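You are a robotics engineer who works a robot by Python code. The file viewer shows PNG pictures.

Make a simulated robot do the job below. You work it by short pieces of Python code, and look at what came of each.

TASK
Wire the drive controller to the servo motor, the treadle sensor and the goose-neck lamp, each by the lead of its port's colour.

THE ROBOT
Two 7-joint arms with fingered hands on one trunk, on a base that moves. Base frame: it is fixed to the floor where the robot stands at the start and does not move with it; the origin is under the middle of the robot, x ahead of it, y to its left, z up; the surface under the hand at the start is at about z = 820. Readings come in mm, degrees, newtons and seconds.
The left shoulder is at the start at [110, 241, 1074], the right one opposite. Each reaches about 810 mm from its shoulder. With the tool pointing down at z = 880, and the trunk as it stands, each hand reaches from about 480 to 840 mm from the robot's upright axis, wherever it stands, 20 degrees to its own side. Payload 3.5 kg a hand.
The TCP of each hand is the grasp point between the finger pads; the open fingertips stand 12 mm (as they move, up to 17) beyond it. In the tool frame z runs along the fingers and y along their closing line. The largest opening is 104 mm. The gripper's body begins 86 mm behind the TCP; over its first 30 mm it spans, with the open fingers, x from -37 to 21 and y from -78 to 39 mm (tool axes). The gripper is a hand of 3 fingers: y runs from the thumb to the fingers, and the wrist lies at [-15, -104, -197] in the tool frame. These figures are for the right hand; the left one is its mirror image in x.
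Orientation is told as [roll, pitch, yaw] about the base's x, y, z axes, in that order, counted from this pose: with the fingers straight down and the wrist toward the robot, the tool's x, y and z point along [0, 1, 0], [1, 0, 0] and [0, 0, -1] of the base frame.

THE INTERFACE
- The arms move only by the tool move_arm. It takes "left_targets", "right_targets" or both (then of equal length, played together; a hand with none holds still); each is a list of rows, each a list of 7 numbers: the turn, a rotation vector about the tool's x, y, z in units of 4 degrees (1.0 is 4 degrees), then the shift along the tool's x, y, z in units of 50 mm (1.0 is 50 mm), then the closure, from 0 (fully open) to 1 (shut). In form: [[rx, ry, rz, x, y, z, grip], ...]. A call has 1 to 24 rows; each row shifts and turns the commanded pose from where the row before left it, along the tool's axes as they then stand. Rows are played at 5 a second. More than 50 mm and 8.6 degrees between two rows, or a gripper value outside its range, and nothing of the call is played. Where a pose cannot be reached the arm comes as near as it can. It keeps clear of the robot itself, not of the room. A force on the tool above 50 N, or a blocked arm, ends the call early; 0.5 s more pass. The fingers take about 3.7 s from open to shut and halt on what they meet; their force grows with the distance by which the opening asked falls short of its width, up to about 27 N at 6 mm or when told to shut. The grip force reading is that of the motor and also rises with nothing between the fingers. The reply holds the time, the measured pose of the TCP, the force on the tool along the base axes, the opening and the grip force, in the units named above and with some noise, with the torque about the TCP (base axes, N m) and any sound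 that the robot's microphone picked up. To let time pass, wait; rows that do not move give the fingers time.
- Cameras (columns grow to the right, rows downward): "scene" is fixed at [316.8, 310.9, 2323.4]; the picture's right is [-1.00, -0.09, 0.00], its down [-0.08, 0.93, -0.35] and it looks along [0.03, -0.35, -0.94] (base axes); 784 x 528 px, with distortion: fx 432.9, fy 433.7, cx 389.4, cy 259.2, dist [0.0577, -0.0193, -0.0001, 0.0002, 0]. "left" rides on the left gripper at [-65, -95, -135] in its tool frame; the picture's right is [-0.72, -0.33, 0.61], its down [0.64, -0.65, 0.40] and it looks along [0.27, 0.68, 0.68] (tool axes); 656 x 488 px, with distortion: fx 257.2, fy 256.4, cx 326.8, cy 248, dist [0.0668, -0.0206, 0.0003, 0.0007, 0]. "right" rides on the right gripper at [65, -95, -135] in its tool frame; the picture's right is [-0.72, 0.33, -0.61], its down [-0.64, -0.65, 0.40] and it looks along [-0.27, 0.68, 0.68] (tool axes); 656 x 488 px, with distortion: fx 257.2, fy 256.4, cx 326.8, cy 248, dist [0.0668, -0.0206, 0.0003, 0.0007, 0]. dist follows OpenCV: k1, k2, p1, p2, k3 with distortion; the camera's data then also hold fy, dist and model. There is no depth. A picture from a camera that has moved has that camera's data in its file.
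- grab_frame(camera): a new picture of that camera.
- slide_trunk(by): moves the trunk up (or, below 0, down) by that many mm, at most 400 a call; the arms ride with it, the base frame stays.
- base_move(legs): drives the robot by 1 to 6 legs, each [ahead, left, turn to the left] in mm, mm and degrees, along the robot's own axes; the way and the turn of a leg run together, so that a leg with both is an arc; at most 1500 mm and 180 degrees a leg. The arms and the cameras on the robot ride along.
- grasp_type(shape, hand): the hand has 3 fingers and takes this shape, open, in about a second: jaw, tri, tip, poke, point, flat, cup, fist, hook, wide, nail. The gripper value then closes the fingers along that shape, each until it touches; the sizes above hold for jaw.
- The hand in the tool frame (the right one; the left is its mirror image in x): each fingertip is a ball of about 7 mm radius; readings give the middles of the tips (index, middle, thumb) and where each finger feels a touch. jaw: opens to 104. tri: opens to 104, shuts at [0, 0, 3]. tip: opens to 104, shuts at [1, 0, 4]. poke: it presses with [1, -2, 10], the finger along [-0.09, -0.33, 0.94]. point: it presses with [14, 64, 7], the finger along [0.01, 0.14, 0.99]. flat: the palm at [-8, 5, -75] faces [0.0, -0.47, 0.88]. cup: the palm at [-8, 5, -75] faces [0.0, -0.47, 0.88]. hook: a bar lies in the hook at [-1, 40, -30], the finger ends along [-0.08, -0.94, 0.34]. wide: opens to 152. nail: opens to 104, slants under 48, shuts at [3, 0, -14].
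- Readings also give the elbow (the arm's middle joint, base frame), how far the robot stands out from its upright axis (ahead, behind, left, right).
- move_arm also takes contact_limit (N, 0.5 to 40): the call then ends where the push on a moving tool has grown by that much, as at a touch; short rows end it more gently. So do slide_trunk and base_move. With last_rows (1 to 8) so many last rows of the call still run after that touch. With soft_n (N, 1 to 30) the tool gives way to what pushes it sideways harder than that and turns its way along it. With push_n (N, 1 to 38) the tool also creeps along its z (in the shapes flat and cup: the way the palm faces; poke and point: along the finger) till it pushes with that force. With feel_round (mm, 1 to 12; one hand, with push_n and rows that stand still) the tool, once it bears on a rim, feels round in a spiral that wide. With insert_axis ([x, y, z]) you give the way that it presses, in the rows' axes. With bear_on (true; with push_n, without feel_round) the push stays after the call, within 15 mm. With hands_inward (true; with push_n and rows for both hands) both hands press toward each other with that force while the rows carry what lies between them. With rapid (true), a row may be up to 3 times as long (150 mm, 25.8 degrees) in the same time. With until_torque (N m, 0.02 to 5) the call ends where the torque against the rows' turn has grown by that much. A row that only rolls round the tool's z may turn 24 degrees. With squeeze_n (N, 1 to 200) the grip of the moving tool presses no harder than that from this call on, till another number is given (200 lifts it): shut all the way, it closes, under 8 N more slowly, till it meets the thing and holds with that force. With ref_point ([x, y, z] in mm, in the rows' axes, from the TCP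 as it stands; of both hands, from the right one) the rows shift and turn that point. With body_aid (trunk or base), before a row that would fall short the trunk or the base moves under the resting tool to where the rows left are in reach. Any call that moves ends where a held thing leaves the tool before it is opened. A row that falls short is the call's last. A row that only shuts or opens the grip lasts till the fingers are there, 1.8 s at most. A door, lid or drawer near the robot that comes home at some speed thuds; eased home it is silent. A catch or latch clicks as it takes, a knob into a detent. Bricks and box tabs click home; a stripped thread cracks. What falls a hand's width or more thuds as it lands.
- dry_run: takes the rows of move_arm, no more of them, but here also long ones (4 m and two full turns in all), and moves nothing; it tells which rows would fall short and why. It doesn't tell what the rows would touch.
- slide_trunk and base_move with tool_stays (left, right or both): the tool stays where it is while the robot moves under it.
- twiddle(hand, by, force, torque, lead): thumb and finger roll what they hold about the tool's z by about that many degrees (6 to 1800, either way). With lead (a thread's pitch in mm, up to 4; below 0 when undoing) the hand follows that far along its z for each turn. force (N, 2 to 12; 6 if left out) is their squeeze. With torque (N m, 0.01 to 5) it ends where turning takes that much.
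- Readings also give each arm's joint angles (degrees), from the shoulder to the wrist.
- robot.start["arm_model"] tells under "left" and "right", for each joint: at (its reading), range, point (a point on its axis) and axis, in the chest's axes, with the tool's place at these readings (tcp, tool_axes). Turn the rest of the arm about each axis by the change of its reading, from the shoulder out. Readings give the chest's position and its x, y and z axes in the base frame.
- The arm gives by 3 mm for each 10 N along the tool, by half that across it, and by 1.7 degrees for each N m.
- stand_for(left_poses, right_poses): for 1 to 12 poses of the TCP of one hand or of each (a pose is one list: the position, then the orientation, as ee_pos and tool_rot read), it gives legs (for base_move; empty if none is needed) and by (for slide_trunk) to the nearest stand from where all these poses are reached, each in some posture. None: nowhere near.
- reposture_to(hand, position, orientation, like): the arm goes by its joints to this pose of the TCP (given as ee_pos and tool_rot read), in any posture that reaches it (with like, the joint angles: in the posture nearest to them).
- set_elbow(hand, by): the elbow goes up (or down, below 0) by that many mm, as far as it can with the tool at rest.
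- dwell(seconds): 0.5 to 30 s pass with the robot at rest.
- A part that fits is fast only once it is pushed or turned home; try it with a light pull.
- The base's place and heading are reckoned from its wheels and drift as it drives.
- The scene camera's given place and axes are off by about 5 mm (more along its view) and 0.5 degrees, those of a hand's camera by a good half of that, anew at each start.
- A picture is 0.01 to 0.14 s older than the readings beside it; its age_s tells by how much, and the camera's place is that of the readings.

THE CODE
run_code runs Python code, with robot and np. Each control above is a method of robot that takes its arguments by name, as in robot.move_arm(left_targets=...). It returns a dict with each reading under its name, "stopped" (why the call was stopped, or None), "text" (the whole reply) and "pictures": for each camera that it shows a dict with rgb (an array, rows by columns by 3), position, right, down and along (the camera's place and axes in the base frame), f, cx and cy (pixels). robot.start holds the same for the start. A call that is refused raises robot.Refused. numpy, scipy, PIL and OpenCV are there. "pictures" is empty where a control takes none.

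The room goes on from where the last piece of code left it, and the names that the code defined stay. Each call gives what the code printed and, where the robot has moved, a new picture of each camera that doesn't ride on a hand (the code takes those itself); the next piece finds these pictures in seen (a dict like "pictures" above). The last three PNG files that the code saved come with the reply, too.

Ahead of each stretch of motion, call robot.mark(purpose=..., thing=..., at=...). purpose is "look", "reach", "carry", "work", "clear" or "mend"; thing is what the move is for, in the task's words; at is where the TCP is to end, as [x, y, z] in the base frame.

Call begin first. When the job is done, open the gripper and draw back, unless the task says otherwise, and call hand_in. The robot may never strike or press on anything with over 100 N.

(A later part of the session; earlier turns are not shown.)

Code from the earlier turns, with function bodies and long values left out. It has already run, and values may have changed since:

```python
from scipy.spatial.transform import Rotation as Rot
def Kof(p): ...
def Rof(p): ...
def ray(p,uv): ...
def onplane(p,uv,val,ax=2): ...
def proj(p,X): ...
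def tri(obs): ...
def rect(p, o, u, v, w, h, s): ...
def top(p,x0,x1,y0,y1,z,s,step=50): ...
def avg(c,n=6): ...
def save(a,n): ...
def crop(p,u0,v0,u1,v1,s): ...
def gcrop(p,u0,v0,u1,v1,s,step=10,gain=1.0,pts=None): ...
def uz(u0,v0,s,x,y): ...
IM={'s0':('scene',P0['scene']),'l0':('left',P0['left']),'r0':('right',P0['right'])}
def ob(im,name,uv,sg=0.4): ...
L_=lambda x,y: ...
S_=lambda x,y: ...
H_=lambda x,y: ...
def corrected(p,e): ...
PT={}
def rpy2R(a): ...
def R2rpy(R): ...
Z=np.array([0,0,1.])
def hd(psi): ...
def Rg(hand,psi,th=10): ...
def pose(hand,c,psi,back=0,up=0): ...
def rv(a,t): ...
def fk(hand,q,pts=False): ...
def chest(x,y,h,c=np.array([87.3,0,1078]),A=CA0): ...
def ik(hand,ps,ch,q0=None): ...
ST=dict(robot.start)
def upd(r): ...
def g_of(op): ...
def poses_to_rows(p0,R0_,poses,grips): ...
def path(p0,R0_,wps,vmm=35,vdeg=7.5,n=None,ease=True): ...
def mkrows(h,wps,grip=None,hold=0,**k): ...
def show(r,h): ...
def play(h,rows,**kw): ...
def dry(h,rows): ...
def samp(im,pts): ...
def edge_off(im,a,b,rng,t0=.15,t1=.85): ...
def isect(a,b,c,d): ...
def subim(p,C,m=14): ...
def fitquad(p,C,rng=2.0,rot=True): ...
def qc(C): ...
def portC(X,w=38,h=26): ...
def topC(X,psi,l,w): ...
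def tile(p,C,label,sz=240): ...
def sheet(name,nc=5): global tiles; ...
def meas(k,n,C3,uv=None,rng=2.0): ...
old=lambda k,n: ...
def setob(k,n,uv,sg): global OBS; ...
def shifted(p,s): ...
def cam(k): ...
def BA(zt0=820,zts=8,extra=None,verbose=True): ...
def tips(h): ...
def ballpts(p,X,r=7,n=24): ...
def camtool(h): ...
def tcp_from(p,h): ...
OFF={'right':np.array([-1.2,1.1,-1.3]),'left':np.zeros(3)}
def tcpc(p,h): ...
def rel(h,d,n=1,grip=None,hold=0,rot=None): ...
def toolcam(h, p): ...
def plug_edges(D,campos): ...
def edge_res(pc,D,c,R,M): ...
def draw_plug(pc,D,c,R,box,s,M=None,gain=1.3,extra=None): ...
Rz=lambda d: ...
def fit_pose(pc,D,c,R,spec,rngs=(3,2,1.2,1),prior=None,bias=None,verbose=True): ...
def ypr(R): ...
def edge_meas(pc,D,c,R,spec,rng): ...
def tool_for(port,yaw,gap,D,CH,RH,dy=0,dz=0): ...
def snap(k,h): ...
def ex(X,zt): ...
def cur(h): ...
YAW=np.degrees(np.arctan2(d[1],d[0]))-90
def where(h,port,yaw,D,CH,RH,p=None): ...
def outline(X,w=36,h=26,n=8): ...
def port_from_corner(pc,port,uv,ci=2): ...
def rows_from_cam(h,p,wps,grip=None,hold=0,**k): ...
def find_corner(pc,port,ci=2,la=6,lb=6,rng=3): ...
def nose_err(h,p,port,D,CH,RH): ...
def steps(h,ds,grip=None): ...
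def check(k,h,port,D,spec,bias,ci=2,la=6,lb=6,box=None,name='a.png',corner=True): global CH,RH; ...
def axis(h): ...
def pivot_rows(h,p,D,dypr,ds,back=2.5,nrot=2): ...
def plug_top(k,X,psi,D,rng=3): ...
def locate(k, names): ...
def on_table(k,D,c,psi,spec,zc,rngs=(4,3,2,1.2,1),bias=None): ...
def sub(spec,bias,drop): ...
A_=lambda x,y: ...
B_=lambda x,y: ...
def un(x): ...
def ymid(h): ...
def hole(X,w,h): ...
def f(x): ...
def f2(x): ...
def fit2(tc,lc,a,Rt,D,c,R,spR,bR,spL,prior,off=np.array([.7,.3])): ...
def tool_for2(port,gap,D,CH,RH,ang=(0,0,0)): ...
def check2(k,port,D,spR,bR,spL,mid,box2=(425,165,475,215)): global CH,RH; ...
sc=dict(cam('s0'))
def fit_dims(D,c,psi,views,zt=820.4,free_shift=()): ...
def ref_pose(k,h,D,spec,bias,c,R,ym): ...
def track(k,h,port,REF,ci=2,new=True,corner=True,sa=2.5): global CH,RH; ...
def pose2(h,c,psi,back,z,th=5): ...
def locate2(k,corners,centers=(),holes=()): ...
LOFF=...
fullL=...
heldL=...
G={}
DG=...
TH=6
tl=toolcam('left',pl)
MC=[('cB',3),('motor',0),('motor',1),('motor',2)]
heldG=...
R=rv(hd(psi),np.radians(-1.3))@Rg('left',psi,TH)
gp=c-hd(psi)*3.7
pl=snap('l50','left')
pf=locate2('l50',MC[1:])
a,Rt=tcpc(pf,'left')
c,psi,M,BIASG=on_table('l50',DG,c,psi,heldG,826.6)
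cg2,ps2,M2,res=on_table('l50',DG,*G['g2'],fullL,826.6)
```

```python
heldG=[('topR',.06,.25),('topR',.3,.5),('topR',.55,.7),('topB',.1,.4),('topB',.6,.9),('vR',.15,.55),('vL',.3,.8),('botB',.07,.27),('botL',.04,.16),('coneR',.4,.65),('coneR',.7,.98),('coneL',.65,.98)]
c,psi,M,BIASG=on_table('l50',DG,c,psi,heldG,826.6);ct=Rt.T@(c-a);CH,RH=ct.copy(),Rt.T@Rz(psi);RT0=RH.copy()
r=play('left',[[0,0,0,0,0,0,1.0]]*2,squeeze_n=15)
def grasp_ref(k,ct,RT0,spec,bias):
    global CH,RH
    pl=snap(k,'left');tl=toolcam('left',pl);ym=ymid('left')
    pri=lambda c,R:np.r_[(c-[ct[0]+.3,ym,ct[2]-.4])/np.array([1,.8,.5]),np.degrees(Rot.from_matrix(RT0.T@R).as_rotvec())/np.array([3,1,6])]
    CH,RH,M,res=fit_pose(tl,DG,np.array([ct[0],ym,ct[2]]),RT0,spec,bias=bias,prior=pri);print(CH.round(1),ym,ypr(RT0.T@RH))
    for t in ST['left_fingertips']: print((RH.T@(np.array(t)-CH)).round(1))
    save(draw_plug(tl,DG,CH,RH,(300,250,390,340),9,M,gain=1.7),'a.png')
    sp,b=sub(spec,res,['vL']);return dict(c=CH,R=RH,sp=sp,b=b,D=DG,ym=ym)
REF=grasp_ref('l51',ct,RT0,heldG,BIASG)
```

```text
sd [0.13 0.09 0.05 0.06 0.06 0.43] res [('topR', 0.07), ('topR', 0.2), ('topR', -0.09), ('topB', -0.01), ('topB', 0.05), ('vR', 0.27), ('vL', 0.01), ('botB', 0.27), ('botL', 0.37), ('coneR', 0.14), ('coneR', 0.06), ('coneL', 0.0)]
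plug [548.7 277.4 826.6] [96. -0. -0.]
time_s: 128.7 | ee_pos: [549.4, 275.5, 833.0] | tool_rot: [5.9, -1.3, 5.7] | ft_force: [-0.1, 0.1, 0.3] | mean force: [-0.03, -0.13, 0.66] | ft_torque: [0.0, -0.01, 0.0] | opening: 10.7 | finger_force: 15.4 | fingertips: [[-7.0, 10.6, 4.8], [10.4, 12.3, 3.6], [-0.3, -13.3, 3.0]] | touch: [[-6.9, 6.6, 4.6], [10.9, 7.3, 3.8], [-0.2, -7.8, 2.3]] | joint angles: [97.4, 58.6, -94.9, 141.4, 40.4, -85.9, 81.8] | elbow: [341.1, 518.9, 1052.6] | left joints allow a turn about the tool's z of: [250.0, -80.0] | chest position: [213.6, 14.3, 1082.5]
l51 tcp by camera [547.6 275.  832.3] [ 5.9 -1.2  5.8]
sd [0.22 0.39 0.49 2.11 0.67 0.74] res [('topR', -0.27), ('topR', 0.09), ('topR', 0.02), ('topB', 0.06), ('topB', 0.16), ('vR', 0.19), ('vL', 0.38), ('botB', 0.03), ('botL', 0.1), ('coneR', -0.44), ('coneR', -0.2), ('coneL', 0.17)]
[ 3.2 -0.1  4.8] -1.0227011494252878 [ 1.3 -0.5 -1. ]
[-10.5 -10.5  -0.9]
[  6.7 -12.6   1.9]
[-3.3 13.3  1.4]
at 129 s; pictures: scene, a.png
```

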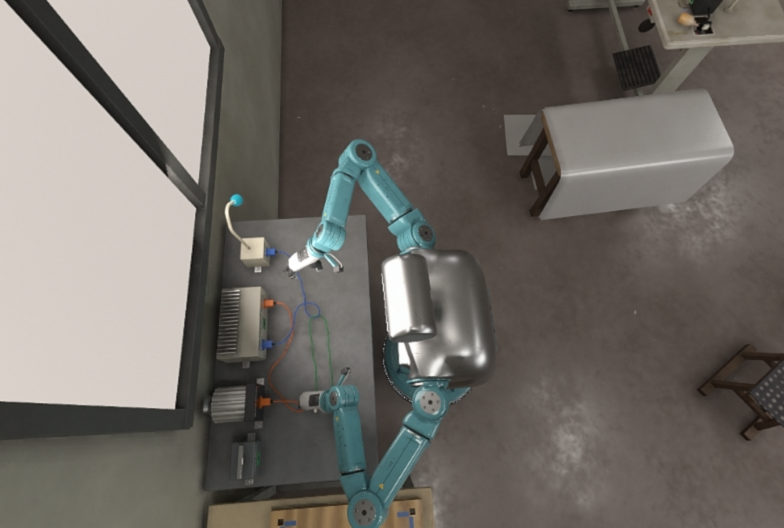

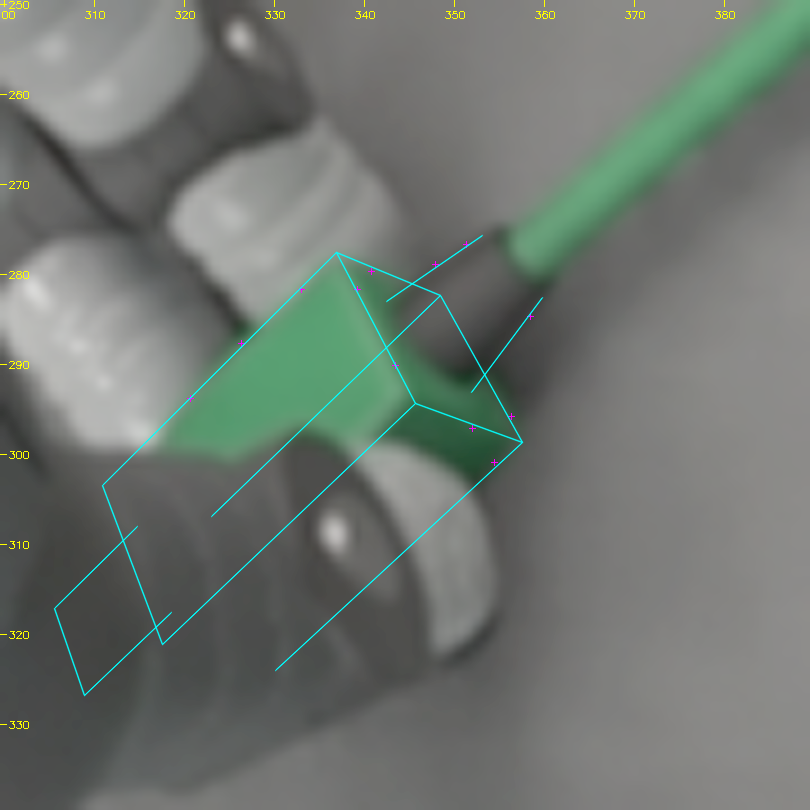

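```python
pf=locate2('l51',MC[1:]);p0,R_0=tcpc(pf,'left');pp,Rp=tool_for2(PT['cG'],6.5,DG,CH,RH,(-0.5,-0.5,0));print(pp,R2rpy(Rp))
rows=rows_from_cam('left',pf,[(p0+Z*32+np.array([2,-4,0]),R_0),(np.array([585,205,922.]),Rz(62)@Rp),(np.array([660,65,920.]),Rz(12)@Rp),(pp-hd(YAW)*20+Z*12,Rp),(pp,Rp)],vmm=26,hold=1)
t=robot.dry_run(left_targets=rows+[[0,0,0,*map(float,Rp.T@hd(YAW)*32/50),1.0]])['text'];print(len(rows),t)
if 'every row is in reach' in t:
    robot.mark(purpose='carry',thing='green lead to the drive controller PEDAL port',at=list(map(float,pp)))
    r=play('left',rows)
    pl,pv,e,o=track('l52','left',PT['cG'],REF,ci=3)
    save(crop(pl,0,0,656,488,2),'b.png');p=snap('r52','right');save(crop(p,0,0,400,360,3),'c.png')
```

```text
before [[-1.8, 1.5], [-1.6, 1.1], [-1.0, 1.4]]
pose fix [ 0.11  0.1   0.03  0.7  -1.17  1.03] [0.16 0.16 0.18 0.82 0.85 1.09] res [ 0.29 -0.13  0.1   0.18 -0.36 -0.12]
[719.02494987  32.11380027 864.57428524] [  5.84043923  -0.26246962 -83.6142704 ]
18 every row is in reach
left fingertips at the last pose, as now bent (base frame): [[745.0, 27.0, 861.0], [763.0, 28.0, 863.0], [749.0, 52.0, 863.0]]
time_s: 132.6 | ee_pos: [719.4, 34.8, 865.7] | tool_rot: [6.0, -0.1, -83.5] | ft_force: [0.6, -0.2, -0.5] | ft_torque: [-0.03, -0.04, -0.01] | opening: 10.6 | finger_force: 15.4 | fingertips: [[-7.0, 10.6, 4.8], [10.4, 12.3, 3.6], [-0.3, -13.3, 3.0]] | touch: [[-6.7, 6.5, 4.0], [11.0, 7.0, 3.0], [0.1, -7.6, 2.9]] | joint angles: [97.1, 10.2, -79.9, 66.7, 98.9, -62.6, -42.2] | elbow: [492.7, 320.7, 1046.7] | left joints allow a turn about the tool's z of: [30.0, -130.0] | chest position: [213.6, 14.4, 1082.4]
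l52 tcp by camera [719.6  34.4 866.3] [  6.    0.2 -83.5]
sd [0.26 0.44 0.56 1.85 0.85 0.75] res [('topR', 0.07), ('topR', -0.03), ('topR', 0.15), ('topB', 0.04), ('topB', -0.12), ('vR', -0.03), ('botB', 0.11), ('botL', -0.31), ('coneR', 0.28), ('coneR', 0.01), ('coneL', -0.48)]
tool [ 3.1 -0.3  4.5] since grasp [-0.2  0.2  0.2] [-3.7  2.5 -1.2]
nose by corner [-7.2 -0.1  0.5] [-4.   1.8 -0.8] by readings [-5.8  1.   1. ]
r52 tcp by camera [ 601.9 -104.4 1020.4] [-0.1  0.  18.3]
at 133 s; pictures: scene, a.png, b.png, c.png
```

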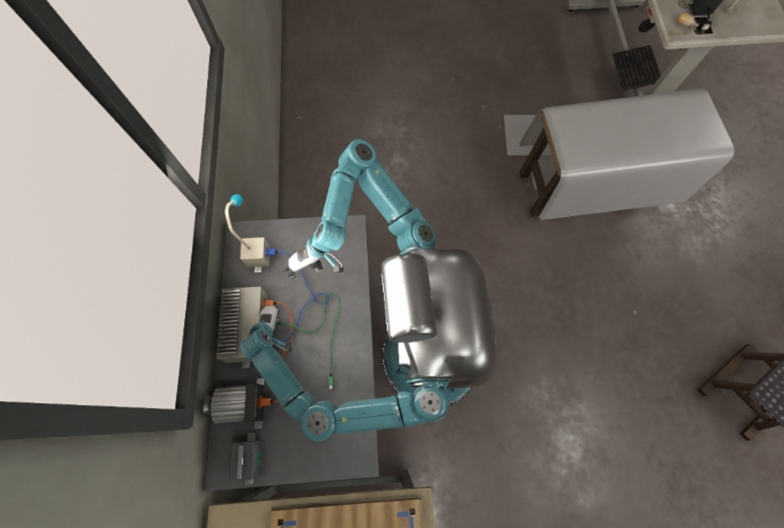

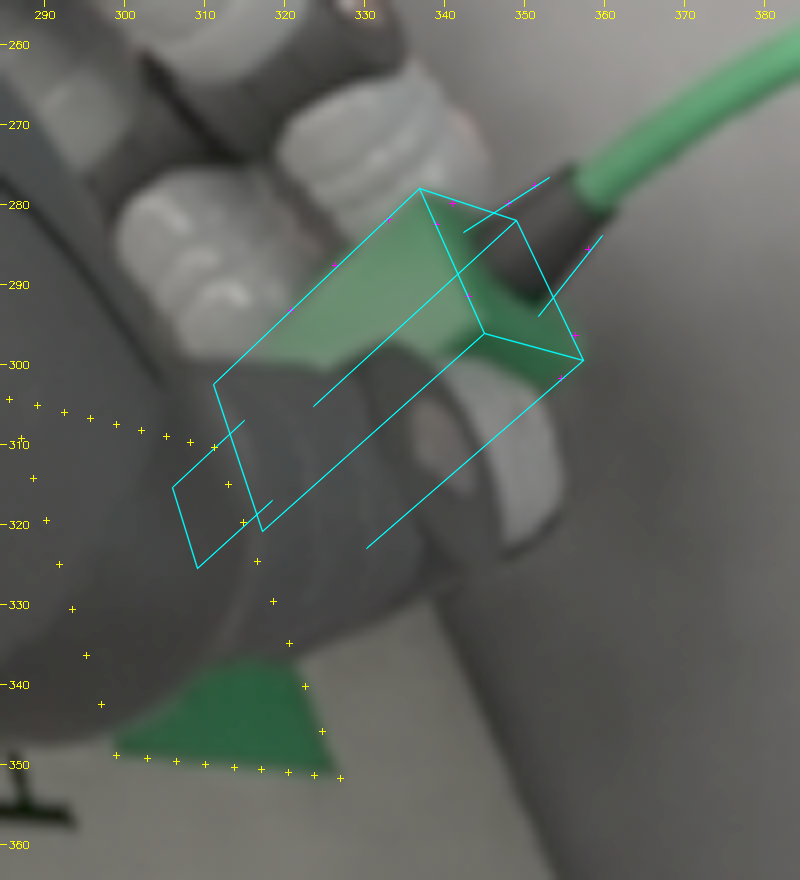

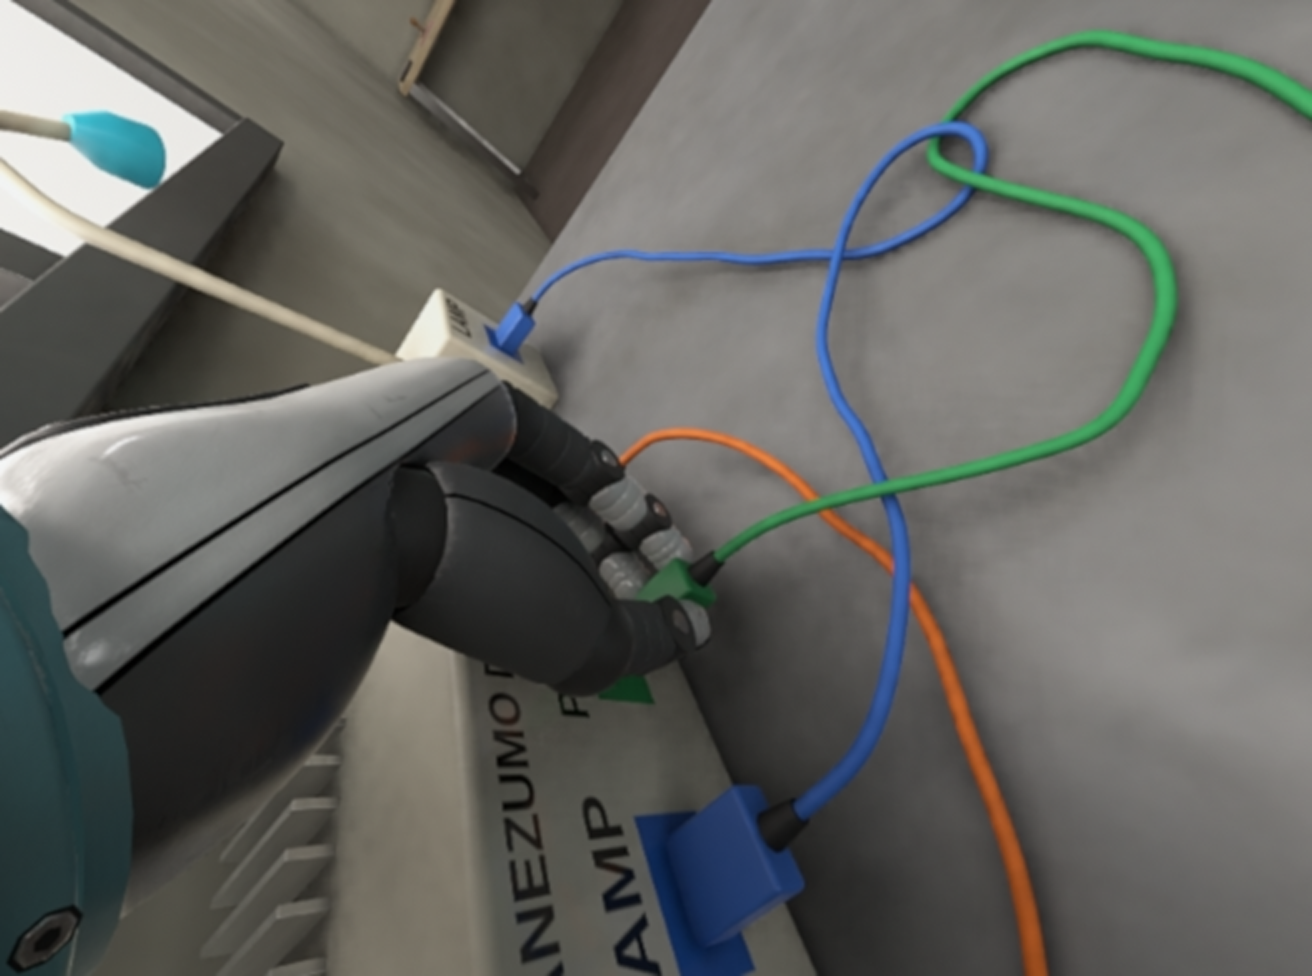

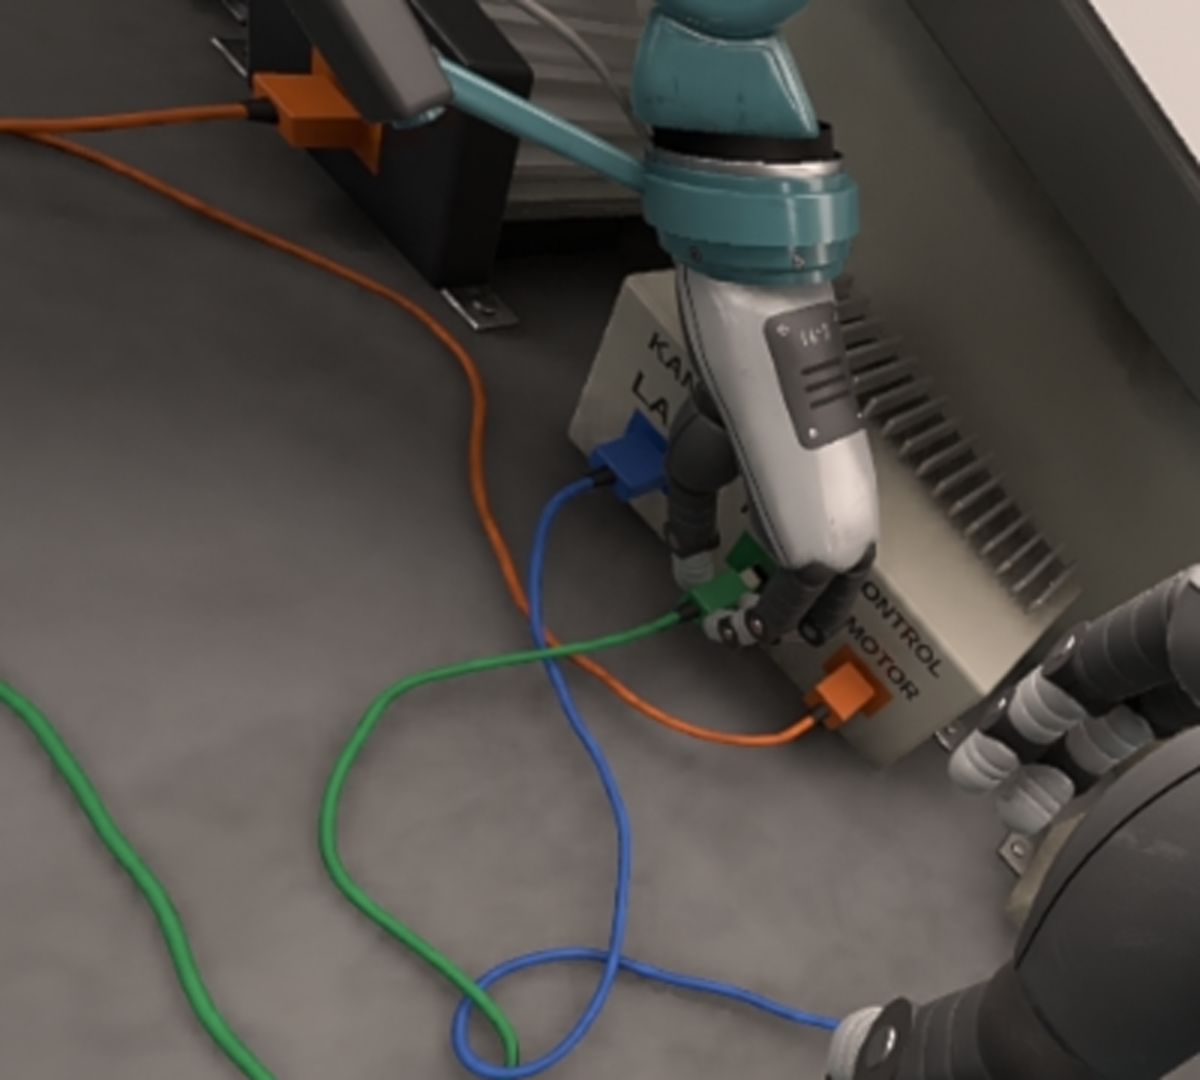

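```python
spO=[('tipL',.45,.9),('tipF',.2,.8),('topF',.35,.65),('topL',.6,.9),('topL',.03,.25),('topB',.05,.3),('vL',.2,.8),('coneL',.5,.95),('coneR',.5,.95)]
def stereo(kl,kr,port,lcorn,rcorn,rcent=(),spO=spO,box=(220,170,275,220)):
    global CH,RH
    pf=locate2(kl,lcorn);locate2(kr,rcorn,rcent);a,Rt=tcpc(pf,'left');tl=toolcam('left',IM[kl][1]);oc=cam(kr)
    pri=lambda c,R:np.r_[(c-REF['c'])/np.array([1.5,.7,.7]),np.degrees(Rot.from_matrix(REF['R'].T@R).as_rotvec())/np.array([2.5,2.5,5])]
    CH,RH,MR,ML,oq=fit2(tl,oc,a,Rt,DG,CH,RH,REF['sp'],REF['b'],spO,pri,off=np.zeros(2))
    e,o=nose_err('left',pf,port,DG,CH,RH);print('nose',e.round(1),o,'since grasp',(REF['R'].T@(CH-REF['c'])).round(1),ypr(REF['R'].T@RH))
    axp=np.array([port-hd(YAW)*d+Z*3.9+hd(YAW+90)*s_*4.05 for d in (0,-e[0],-e[0]+10) for s_ in (1,-1)]+[port-hd(YAW)*d for d in (50,60)])
    save(np.hstack([draw_plug(oc,DG,a+Rt@CH,Rt@RH,box,12,ML,gain=1.8),gcrop(oc,*box,12,gain=1.8,pts=np.vstack([proj(oc,axp),proj(oc,outline(port,n=2))]))]),'b.png')
    return pf,e,o
RC=[('cG',0),('cO',0),('cO',1),('cB',0),('motor',2)]
pf,e,o=stereo('l52','r52',PT['cG'],[('cG',3),('cB',1)],RC)
```

```text
before [[-1.3, 2.5], [-1.5, 4.5]]
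pose fix [ 0.04  0.08  0.01  0.6  -1.01  1.8 ] [0.17 0.17 0.19 0.54 0.75 0.83] res [ 0.07  0.22 -0.04 -0.19]
before [[1.6, -6.8], [-1.2, -0.7], [1.8, -2.1], [-1.3, -0.9], [-1.4, -0.9]]
pose fix [-0.17 -0.28  0.55  0.5   3.03  1.04] [0.13 0.13 0.08 0.82 0.84 0.86] res [-1.63  4.44  1.71 -1.82 -1.08 -0.45  0.88 -1.29  0.12 -0.64]
sd [0.28 0.43 0.54 2.03 0.75 0.59 0.34 0.42] off [-1.76  1.88] [ 0.4 -0.1  0.7 -0.7 -1.  -0.8  1.8 -1.7  1.6  0.3 -1.9 -0.9 -1.4  0.5
  0.4  1.3  0.6  0.8  0.4 -0.6]
nose [-6.2 -0.3  0.1] [-2.9  0.5  0.4] since grasp [0.1 0.1 0.2] [-2.5  1.1 -0.1]
at 133 s; pictures: b.png
```

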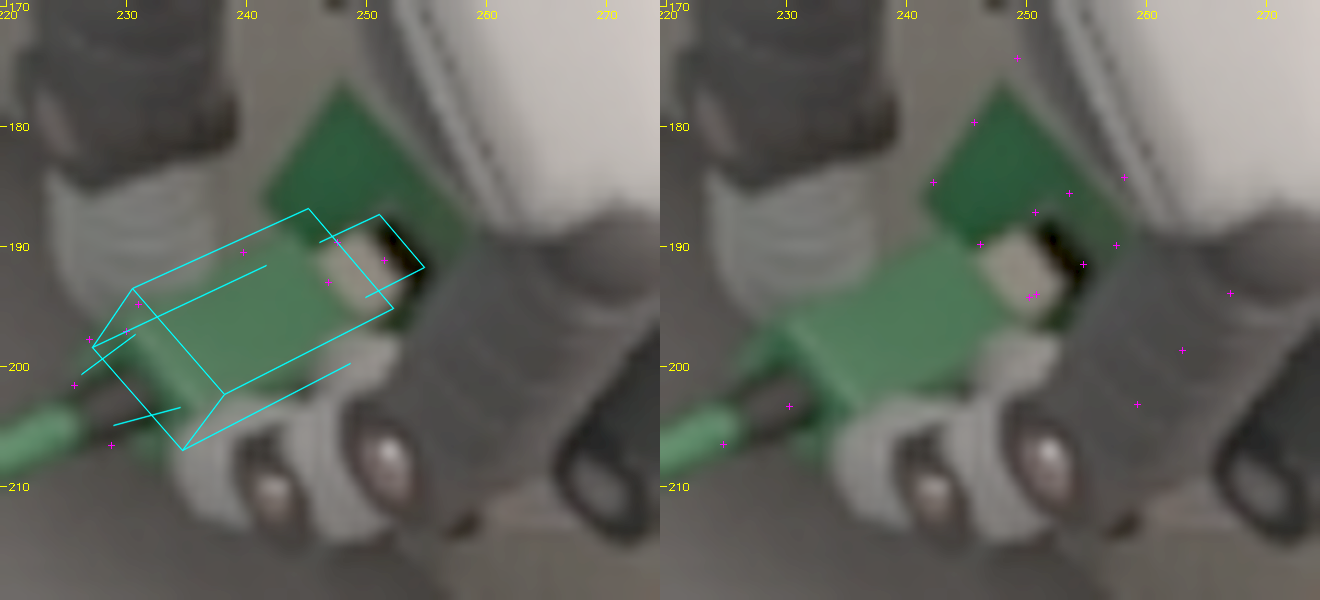

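```python
RC=[('cO',0),('cB',0),('motor',2)]
pf,e,o=stereo('l52','r52',PT['cG'],[('cG',3),('cB',1)],RC)
```

```text
before [[-1.3, 2.5], [-1.5, 4.5]]
pose fix [ 0.04  0.08  0.01  0.6  -1.01  1.8 ] [0.17 0.17 0.19 0.54 0.75 0.83] res [ 0.07  0.22 -0.04 -0.19]
before [[-1.2, -0.7], [-1.3, -0.9], [-1.4, -0.9]]
pose fix [-0.03  0.08 -0.01  1.16  0.78 -0.23] [0.13 0.13 0.1  0.86 0.87 0.96] res [ 0.09  0.02  0.08  0.13 -0.08 -0.08]
sd [0.27 0.39 0.49 2.05 0.75 0.6  0.3  0.36] off [-0.35  0.41] [ 0.4 -0.1  0.7 -0.8 -0.9 -1.   2.1 -1.7  1.6  0.4 -1.8 -1.  -1.3  0.4
  0.3  1.2  0.3  0.6  0.3 -0.7]
nose [-6.2 -0.2  0.3] [-2.7  0.3  0.6] since grasp [0.1 0.2 0.2] [-2.3  0.9  0.1]
at 133 s; pictures: b.png
```

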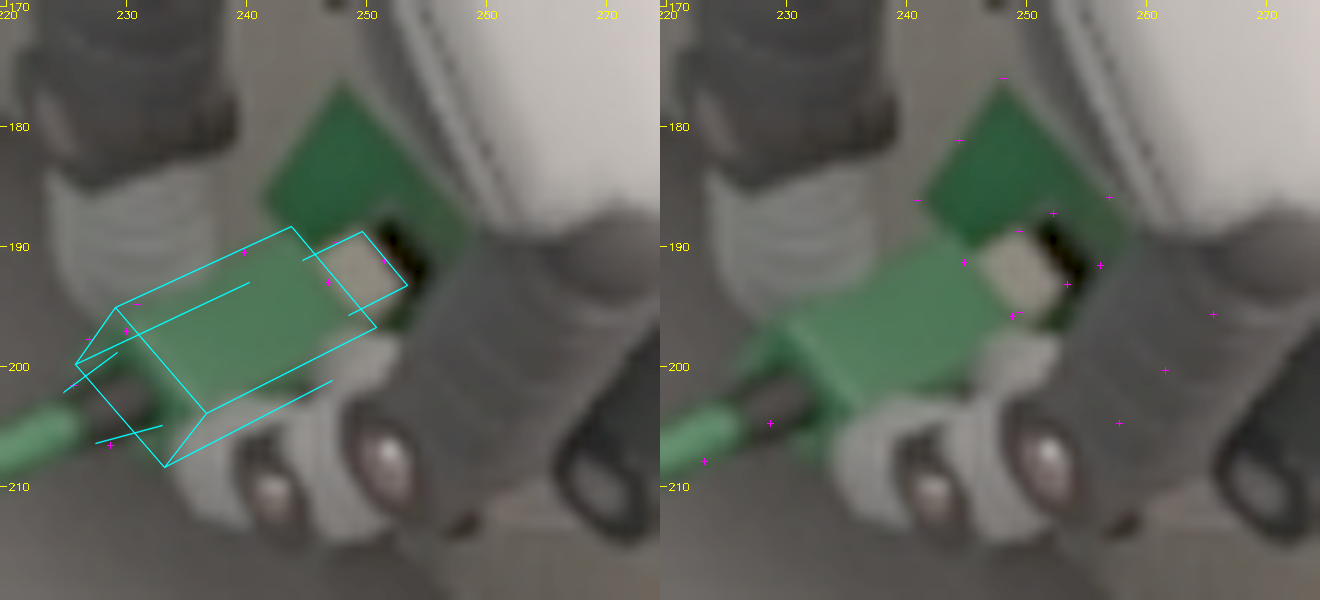

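```python
robot.mark(purpose='work',thing='green plug into the drive controller PEDAL port',at=list(map(float,cur('left')[0]+hd(YAW)*16)))
r=play('left',pivot_rows('left',pf,DG,[1.8,0,0],[[1.2,0.1,-0.1],[1.5,0.1,-0.1]]+[[1.7,0,0]]*6,back=0),contact_limit=7)
pl=snap('l53','left');p=snap('r53','right')
spO2=[s for s in spO if s[0][:3]!='tip']
pf,e,o=stereo('l53','r53',PT['cG'],[('cG',3),('cB',1)],RC,spO=spO2)
```

```text
time_s: 134.5 | ee_pos: [730.2, 34.9, 866.0] | tool_rot: [5.8, -0.1, -81.9] | ft_force: [-5.5, -1.5, -0.6] | ft_torque: [-0.04, 0.03, -0.04] | opening: 9.7 | finger_force: 14.9 | fingertips: [[-6.0, 11.5, 4.6], [10.4, 12.3, 3.6], [-0.7, -12.8, 3.9]] | touch: [[-6.1, 7.4, 3.7], [9.7, 6.5, 2.5], [-1.1, -8.2, 3.2]] | joint angles: [97.1, 8.5, -79.4, 62.7, 98.8, -62.8, -42.9] | elbow: [494.3, 313.4, 1044.5] | left joints allow a turn about the tool's z of: [30.0, -130.0] | chest position: [213.2, 14.2, 1082.4]
l53 tcp by camera [730.6  34.2 865.1] [  5.9   0.1 -81.8]
r53 tcp by camera [ 601.2 -103.6 1019.8] [-0.  -0.  18.2]
before [[-0.2, 2.8], [-0.3, 4.5]]
pose fix [ 0.07  0.02  0.01  0.12 -1.22  1.33] [0.17 0.17 0.19 0.52 0.72 0.83] res [ 0.03  0.11 -0.02 -0.12]
before [[-1.7, -5.6], [-1.9, -1.0], [-1.6, -1.0]]
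pose fix [-0.35 -0.07  0.6   2.88  4.52 -5.06] [0.13 0.13 0.1  0.86 0.88 0.97] res [ 0.23  1.91  0.16 -1.43 -0.13  0.02]
sd [0.26 0.45 0.58 1.82 0.75 0.7  0.46 0.48] off [-0.74  2.41] [ 1.  -1.2  0.6 -0.4  0.2  0.1  0.4 -2.3  1.1 -0.3 -2.6 -1.4  0.7  0.5
  2.1  1.1  0.7 -0.5]
nose [ 4.1 -0.5 -0.9] [0.5 0.9 1.3] since grasp [-0.6  0.3 -0.3] [-0.7  1.4  0.9]
at 135 s; pictures: scene, b.png
```

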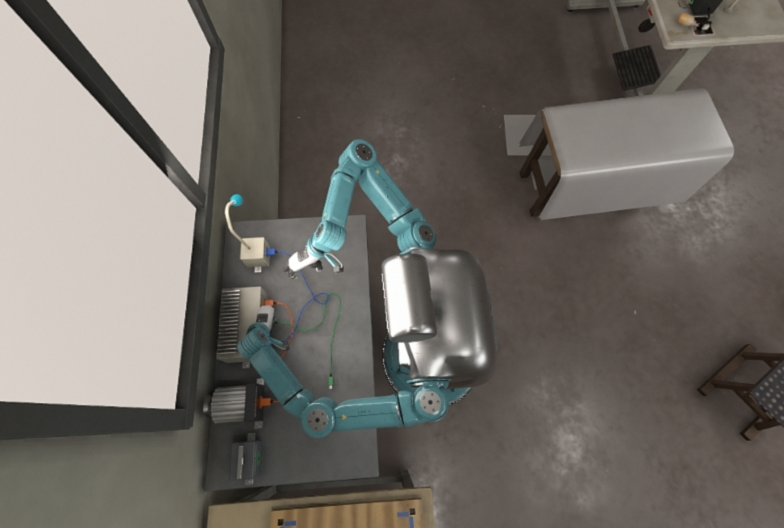

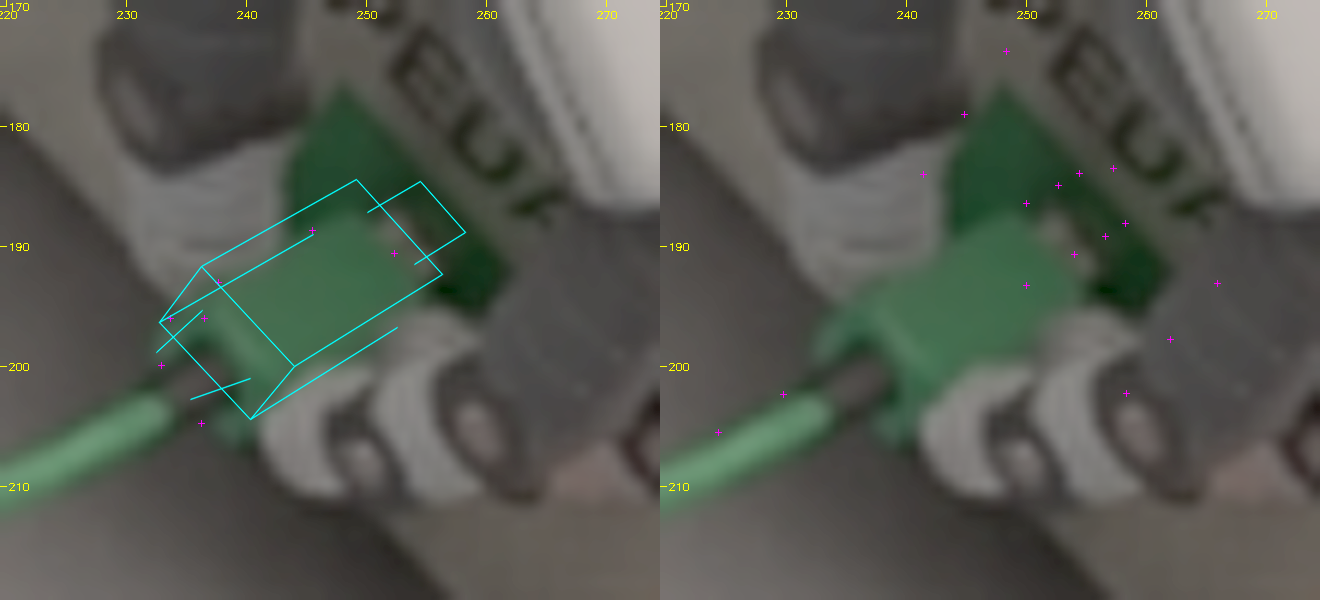

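```python
r=play('left',steps('left',[[1.85,0.1,-0.1]]*7+[[0,0,0]]),contact_limit=22)
pl,pv,e,o=track('l54','left',PT['cG']+np.array([1,1,.5]),REF,ci=3)
pf=locate2('l54',[('cG',3),('cB',1)]);print(nose_err('left',pf,PT['cG'],DG,CH,RH))
p=snap('r54','right');save(gcrop(p,220,170,275,220,12,gain=1.8),'b.png')
```

```text
time_s: 136.4 | ee_pos: [738.4, 35.7, 865.7] | tool_rot: [5.5, 0.0, -82.3] | ft_force: [-16.1, -1.5, 2.2] | ft_torque: [-0.03, 0.0, -0.13] | opening: 8.7 | finger_force: 14.9 | fingertips: [[-5.6, 11.3, 4.2], [10.4, 10.8, 2.7], [-4.2, -13.1, 2.6]] | touch: [[-5.4, 6.9, 4.9], [12.2, 7.2, 3.0], [-4.4, -7.6, 2.2]] | joint angles: [97.0, 6.5, -78.6, 58.0, 99.8, -64.1, -46.1] | elbow: [495.0, 303.8, 1043.4] | left joints allow a turn about the tool's z of: [20.0, -130.0] | chest position: [212.5, 15.1, 1082.0]
l54 tcp by camera [738.3  34.4 864.9] [  5.6   0.1 -82.2]
sd [0.26 0.46 0.57 2.18 1.   1.03] res [('topR', -0.02), ('topR', -0.26), ('topR', 0.19), ('topB', 0.16), ('topB', -0.28), ('vR', -0.36), ('botB', -0.07), ('botL', -0.23), ('coneR', 0.19), ('coneR', -0.05), ('coneL', -0.59)]
tool [-0.7 -0.3  5. ] since grasp [-3.9  0.3 -0.6] [ 2.4 -0.7  0.1]
nose by corner [ 8.   0.2 -0.3] [ 3.3 -1.   0.5] by readings [ 7.8  0.5 -0.6]
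before [[-0.4, 2.3], [-0.4, 3.9]]
pose fix [ 0.04  0.04  0.01  0.21 -1.04  1.26] [0.17 0.16 0.19 0.5  0.71 0.83] res [ 0.06  0.12 -0.04 -0.12]
(array([ 8.32269749, -0.20067662, -0.77194088]), array([ 3.2, -0.9,  0.5]))
r54 tcp by camera [ 601.2 -105.  1022.3] [-0.1 -0.2 18.3]
at 136 s; pictures: scene, a.png, b.png
```

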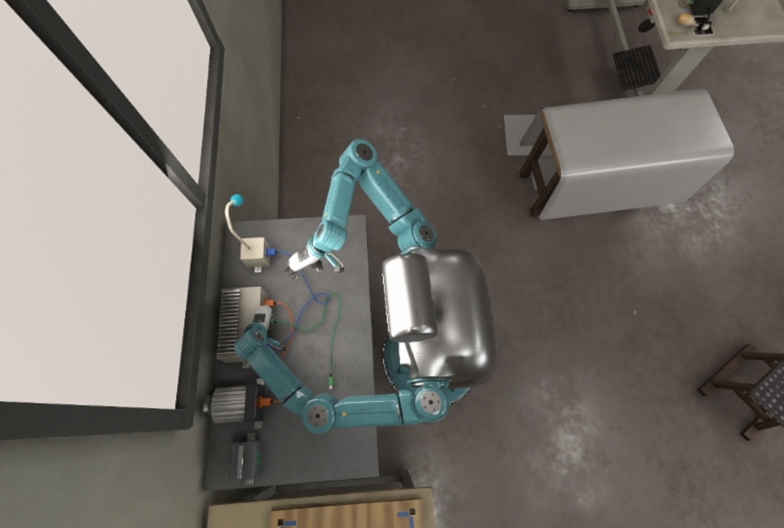

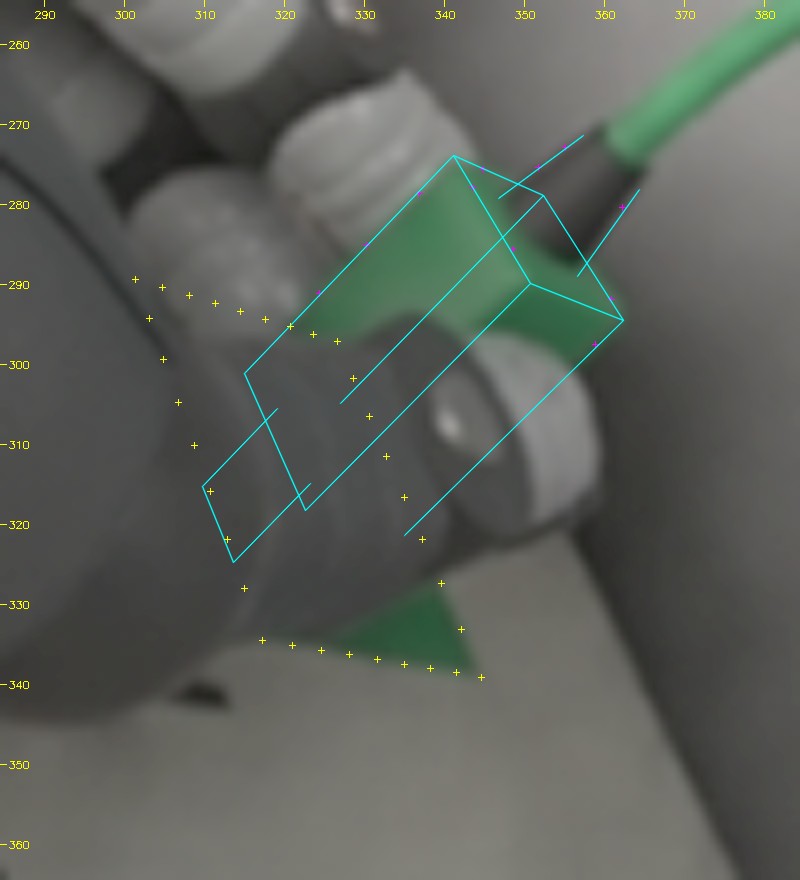

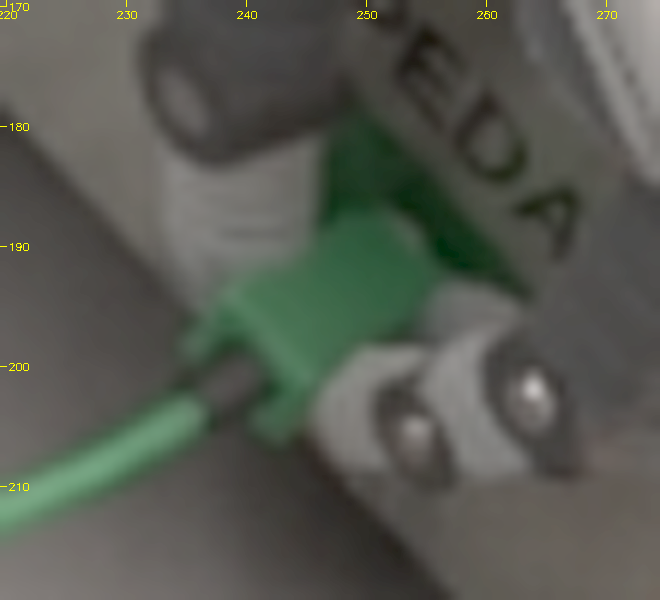

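```python
r=play('left',pivot_rows('left',pf,DG,[-1.5,0,0],[[1.3,0.4,0]]*3+[[0,0,0]],back=5),contact_limit=12)
pl,pv,e,o=track('l55','left',PT['cG']+np.array([1,1,.5]),REF,ci=3)
pf=locate2('l55',[('cG',3),('cB',1)]);print(nose_err('left',pf,PT['cG'],DG,CH,RH))
p=snap('r55','right');save(gcrop(p,220,170,275,220,12,gain=1.8),'b.png')
```

```text
time_s: 137.4 | ee_pos: [738.6, 36.3, 866.7] | tool_rot: [5.3, -0.2, -84.3] | ft_force: [-22.8, -3.1, 1.3] | ft_torque: [-0.02, 0.06, -0.22] | opening: 9.2 | finger_force: 15.2 | fingertips: [[-5.6, 11.3, 4.2], [10.4, 10.8, 2.7], [-5.1, -13.1, 3.3]] | touch: [[-5.6, 8.1, 4.4], [12.4, 8.8, 6.0], [-4.2, -8.6, 3.2]] | joint angles: [96.9, 5.4, -77.7, 55.1, 101.1, -65.8, -50.0] | elbow: [496.9, 299.7, 1042.3] | left joints allow a turn about the tool's z of: [20.0, -130.0] | chest position: [210.6, 13.0, 1082.2] | heard: snap
l55 tcp by camera [739.2  35.2 866.1] [  5.3  -0.1 -84.2]
sd [0.24 0.45 0.55 2.3  1.16 1.01] res [('topR', 0.12), ('topR', -0.22), ('topR', 0.16), ('topB', 0.24), ('topB', -0.43), ('vR', -0.16), ('botB', -0.03), ('botL', -0.45), ('coneR', 0.17), ('coneR', 0.01), ('coneL', -0.59)]
tool [-1.1 -0.3  4.8] since grasp [-4.3  0.2 -0.4] [ 4.2 -0.9 -0.7]
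nose by corner [8.7 1.1 0.9] [ 3.1 -0.9 -0.5] by readings [8.4 1.1 0.8]
before [[-0.6, 1.9], [-0.6, 3.6]]
pose fix [ 0.    0.06  0.01  0.33 -0.81  1.6 ] [0.17 0.16 0.19 0.5  0.7  0.85] res [ 0.08  0.21 -0.05 -0.18]
(array([9.15979956, 0.45613115, 0.16714078]), array([ 3.1, -0.9, -0.4]))
r55 tcp by camera [ 601.5 -105.  1020.9] [-0.1 -0.2 18.3]
at 137 s; pictures: scene, a.png, b.png
```

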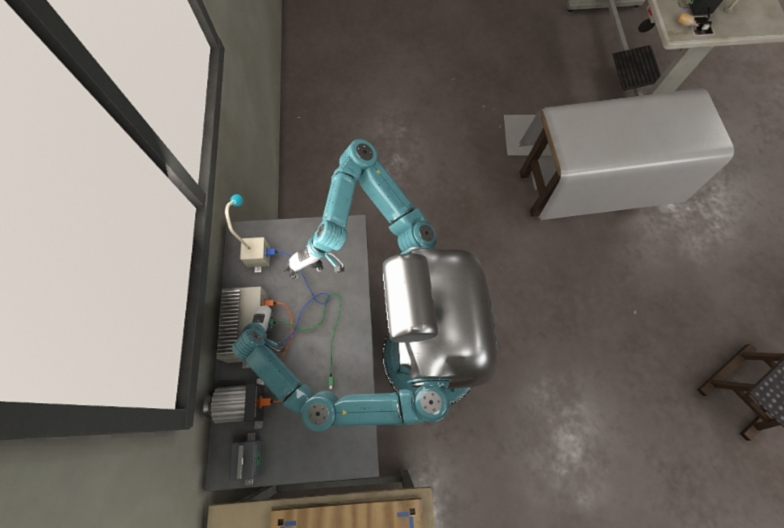

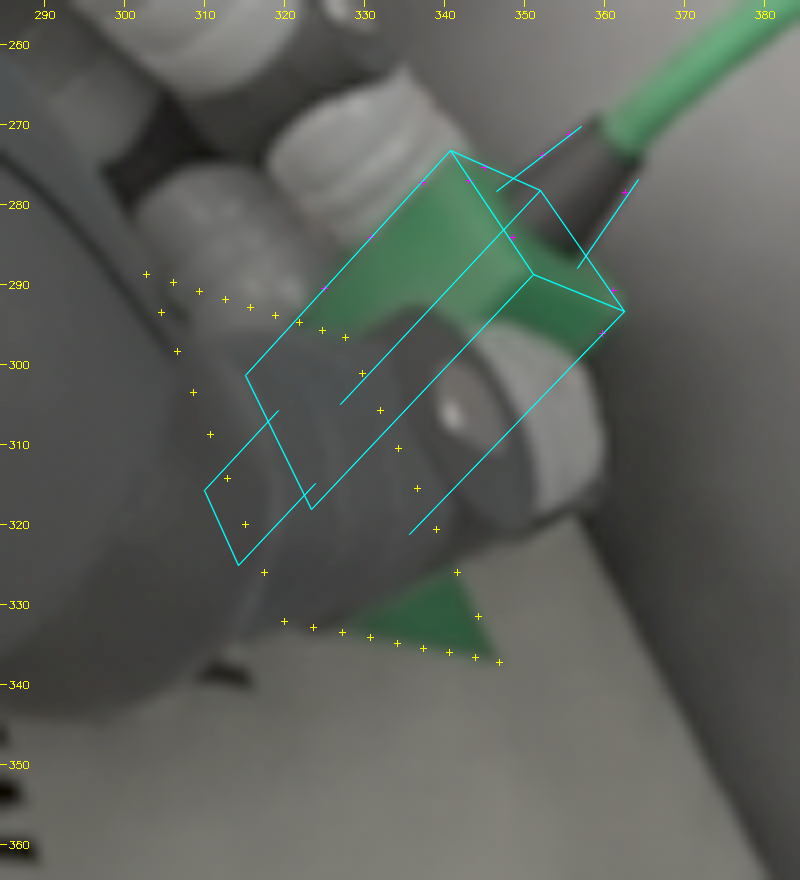

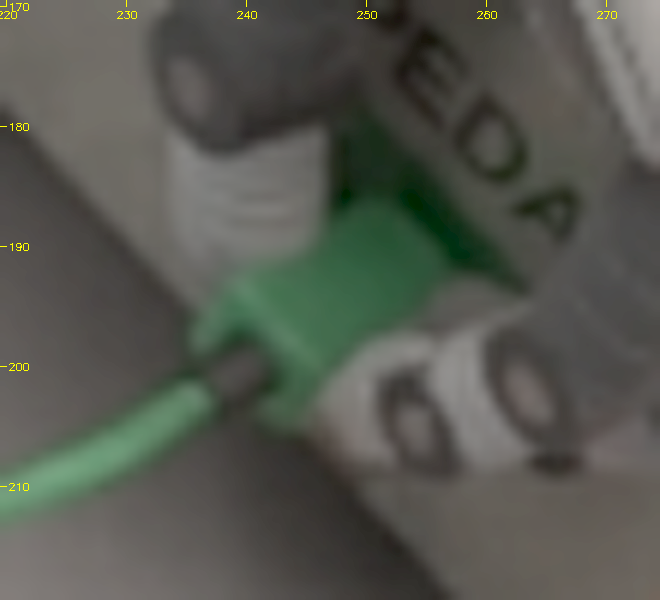

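```python
robot.mark(purpose='work',thing='light pull on the green plug',at=list(map(float,cur('left')[0]-hd(YAW)*4)))
r=play('left',steps('left',[[-3.1,-0.35,0.15]]*3+[[-1.3,-0.1,0]]*4+[[0,0,0]]*2),contact_limit=28)
pl,pv,e,o=track('l56','left',PT['cG']+np.array([1,1,.5]),REF,ci=3)
pf=locate2('l56',[('cG',3),('cB',1)]);print(nose_err('left',pf,PT['cG'],DG,CH,RH))
p=snap('r56','right');save(crop(p,0,0,656,488,2),'b.png')
sc['rgb']=avg('scene')['rgb'];save(top(sc,420,820,-280,480,826,1.8),'c.png')
```

```text
time_s: 139.4 | ee_pos: [734.3, 37.8, 865.1] | tool_rot: [6.2, 0.0, -83.5] | ft_force: [3.7, 0.3, 1.2] | mean force: [3.3, -0.26, 1.86] | ft_torque: [-0.05, -0.05, -0.02] | opening: 9.1 | finger_force: 14.7 | fingertips: [[-5.6, 12.4, 3.6], [10.5, 12.3, 4.4], [-2.2, -12.8, 3.2]] | touch: [[-4.7, 7.8, 3.8], [11.6, 8.4, 4.1], [-2.4, -7.5, 3.4]] | joint angles: [97.6, 7.7, -80.0, 60.0, 100.9, -63.1, -46.6] | elbow: [492.2, 310.0, 1047.6] | left joints allow a turn about the tool's z of: [20.0, -130.0] | chest position: [213.6, 14.7, 1082.6]
l56 tcp by camera [736.6  35.4 864.4] [  6.1   0.1 -83.2]
sd [0.25 0.45 0.58 3.75 0.84 0.82] res [('topR', 0.23), ('topR', -0.01), ('topR', -0.09), ('topB', -0.0), ('topB', 0.56), ('vR', -0.01), ('botB', -0.17), ('botL', -0.29), ('coneR', 0.07), ('coneR', 0.02), ('coneL', -0.64)]
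tool [1.7 0.1 5. ] since grasp [-1.5 -0.2 -0.3] [ 4.7 -8.2  2.6]
nose by corner [9.1 2.2 2.8] [ 4.6 -9.   2.9] by readings [8.4 1.8 2.5]
before [[-0.4, 0.9], [-0.4, 1.7]]
pose fix [ 0.01  0.04  0.01  0.2  -0.42  0.73] [0.17 0.16 0.19 0.5  0.71 0.85] res [ 0.05  0.1  -0.03 -0.08]
(array([9.31909995, 1.92041131, 2.50233668]), array([ 4.5, -9. ,  2.9]))
r56 tcp by camera [ 602.1 -105.2 1020.1] [-0.1 -0.  18.3]
at 139 s; pictures: scene, a.png, b.png, c.png
```

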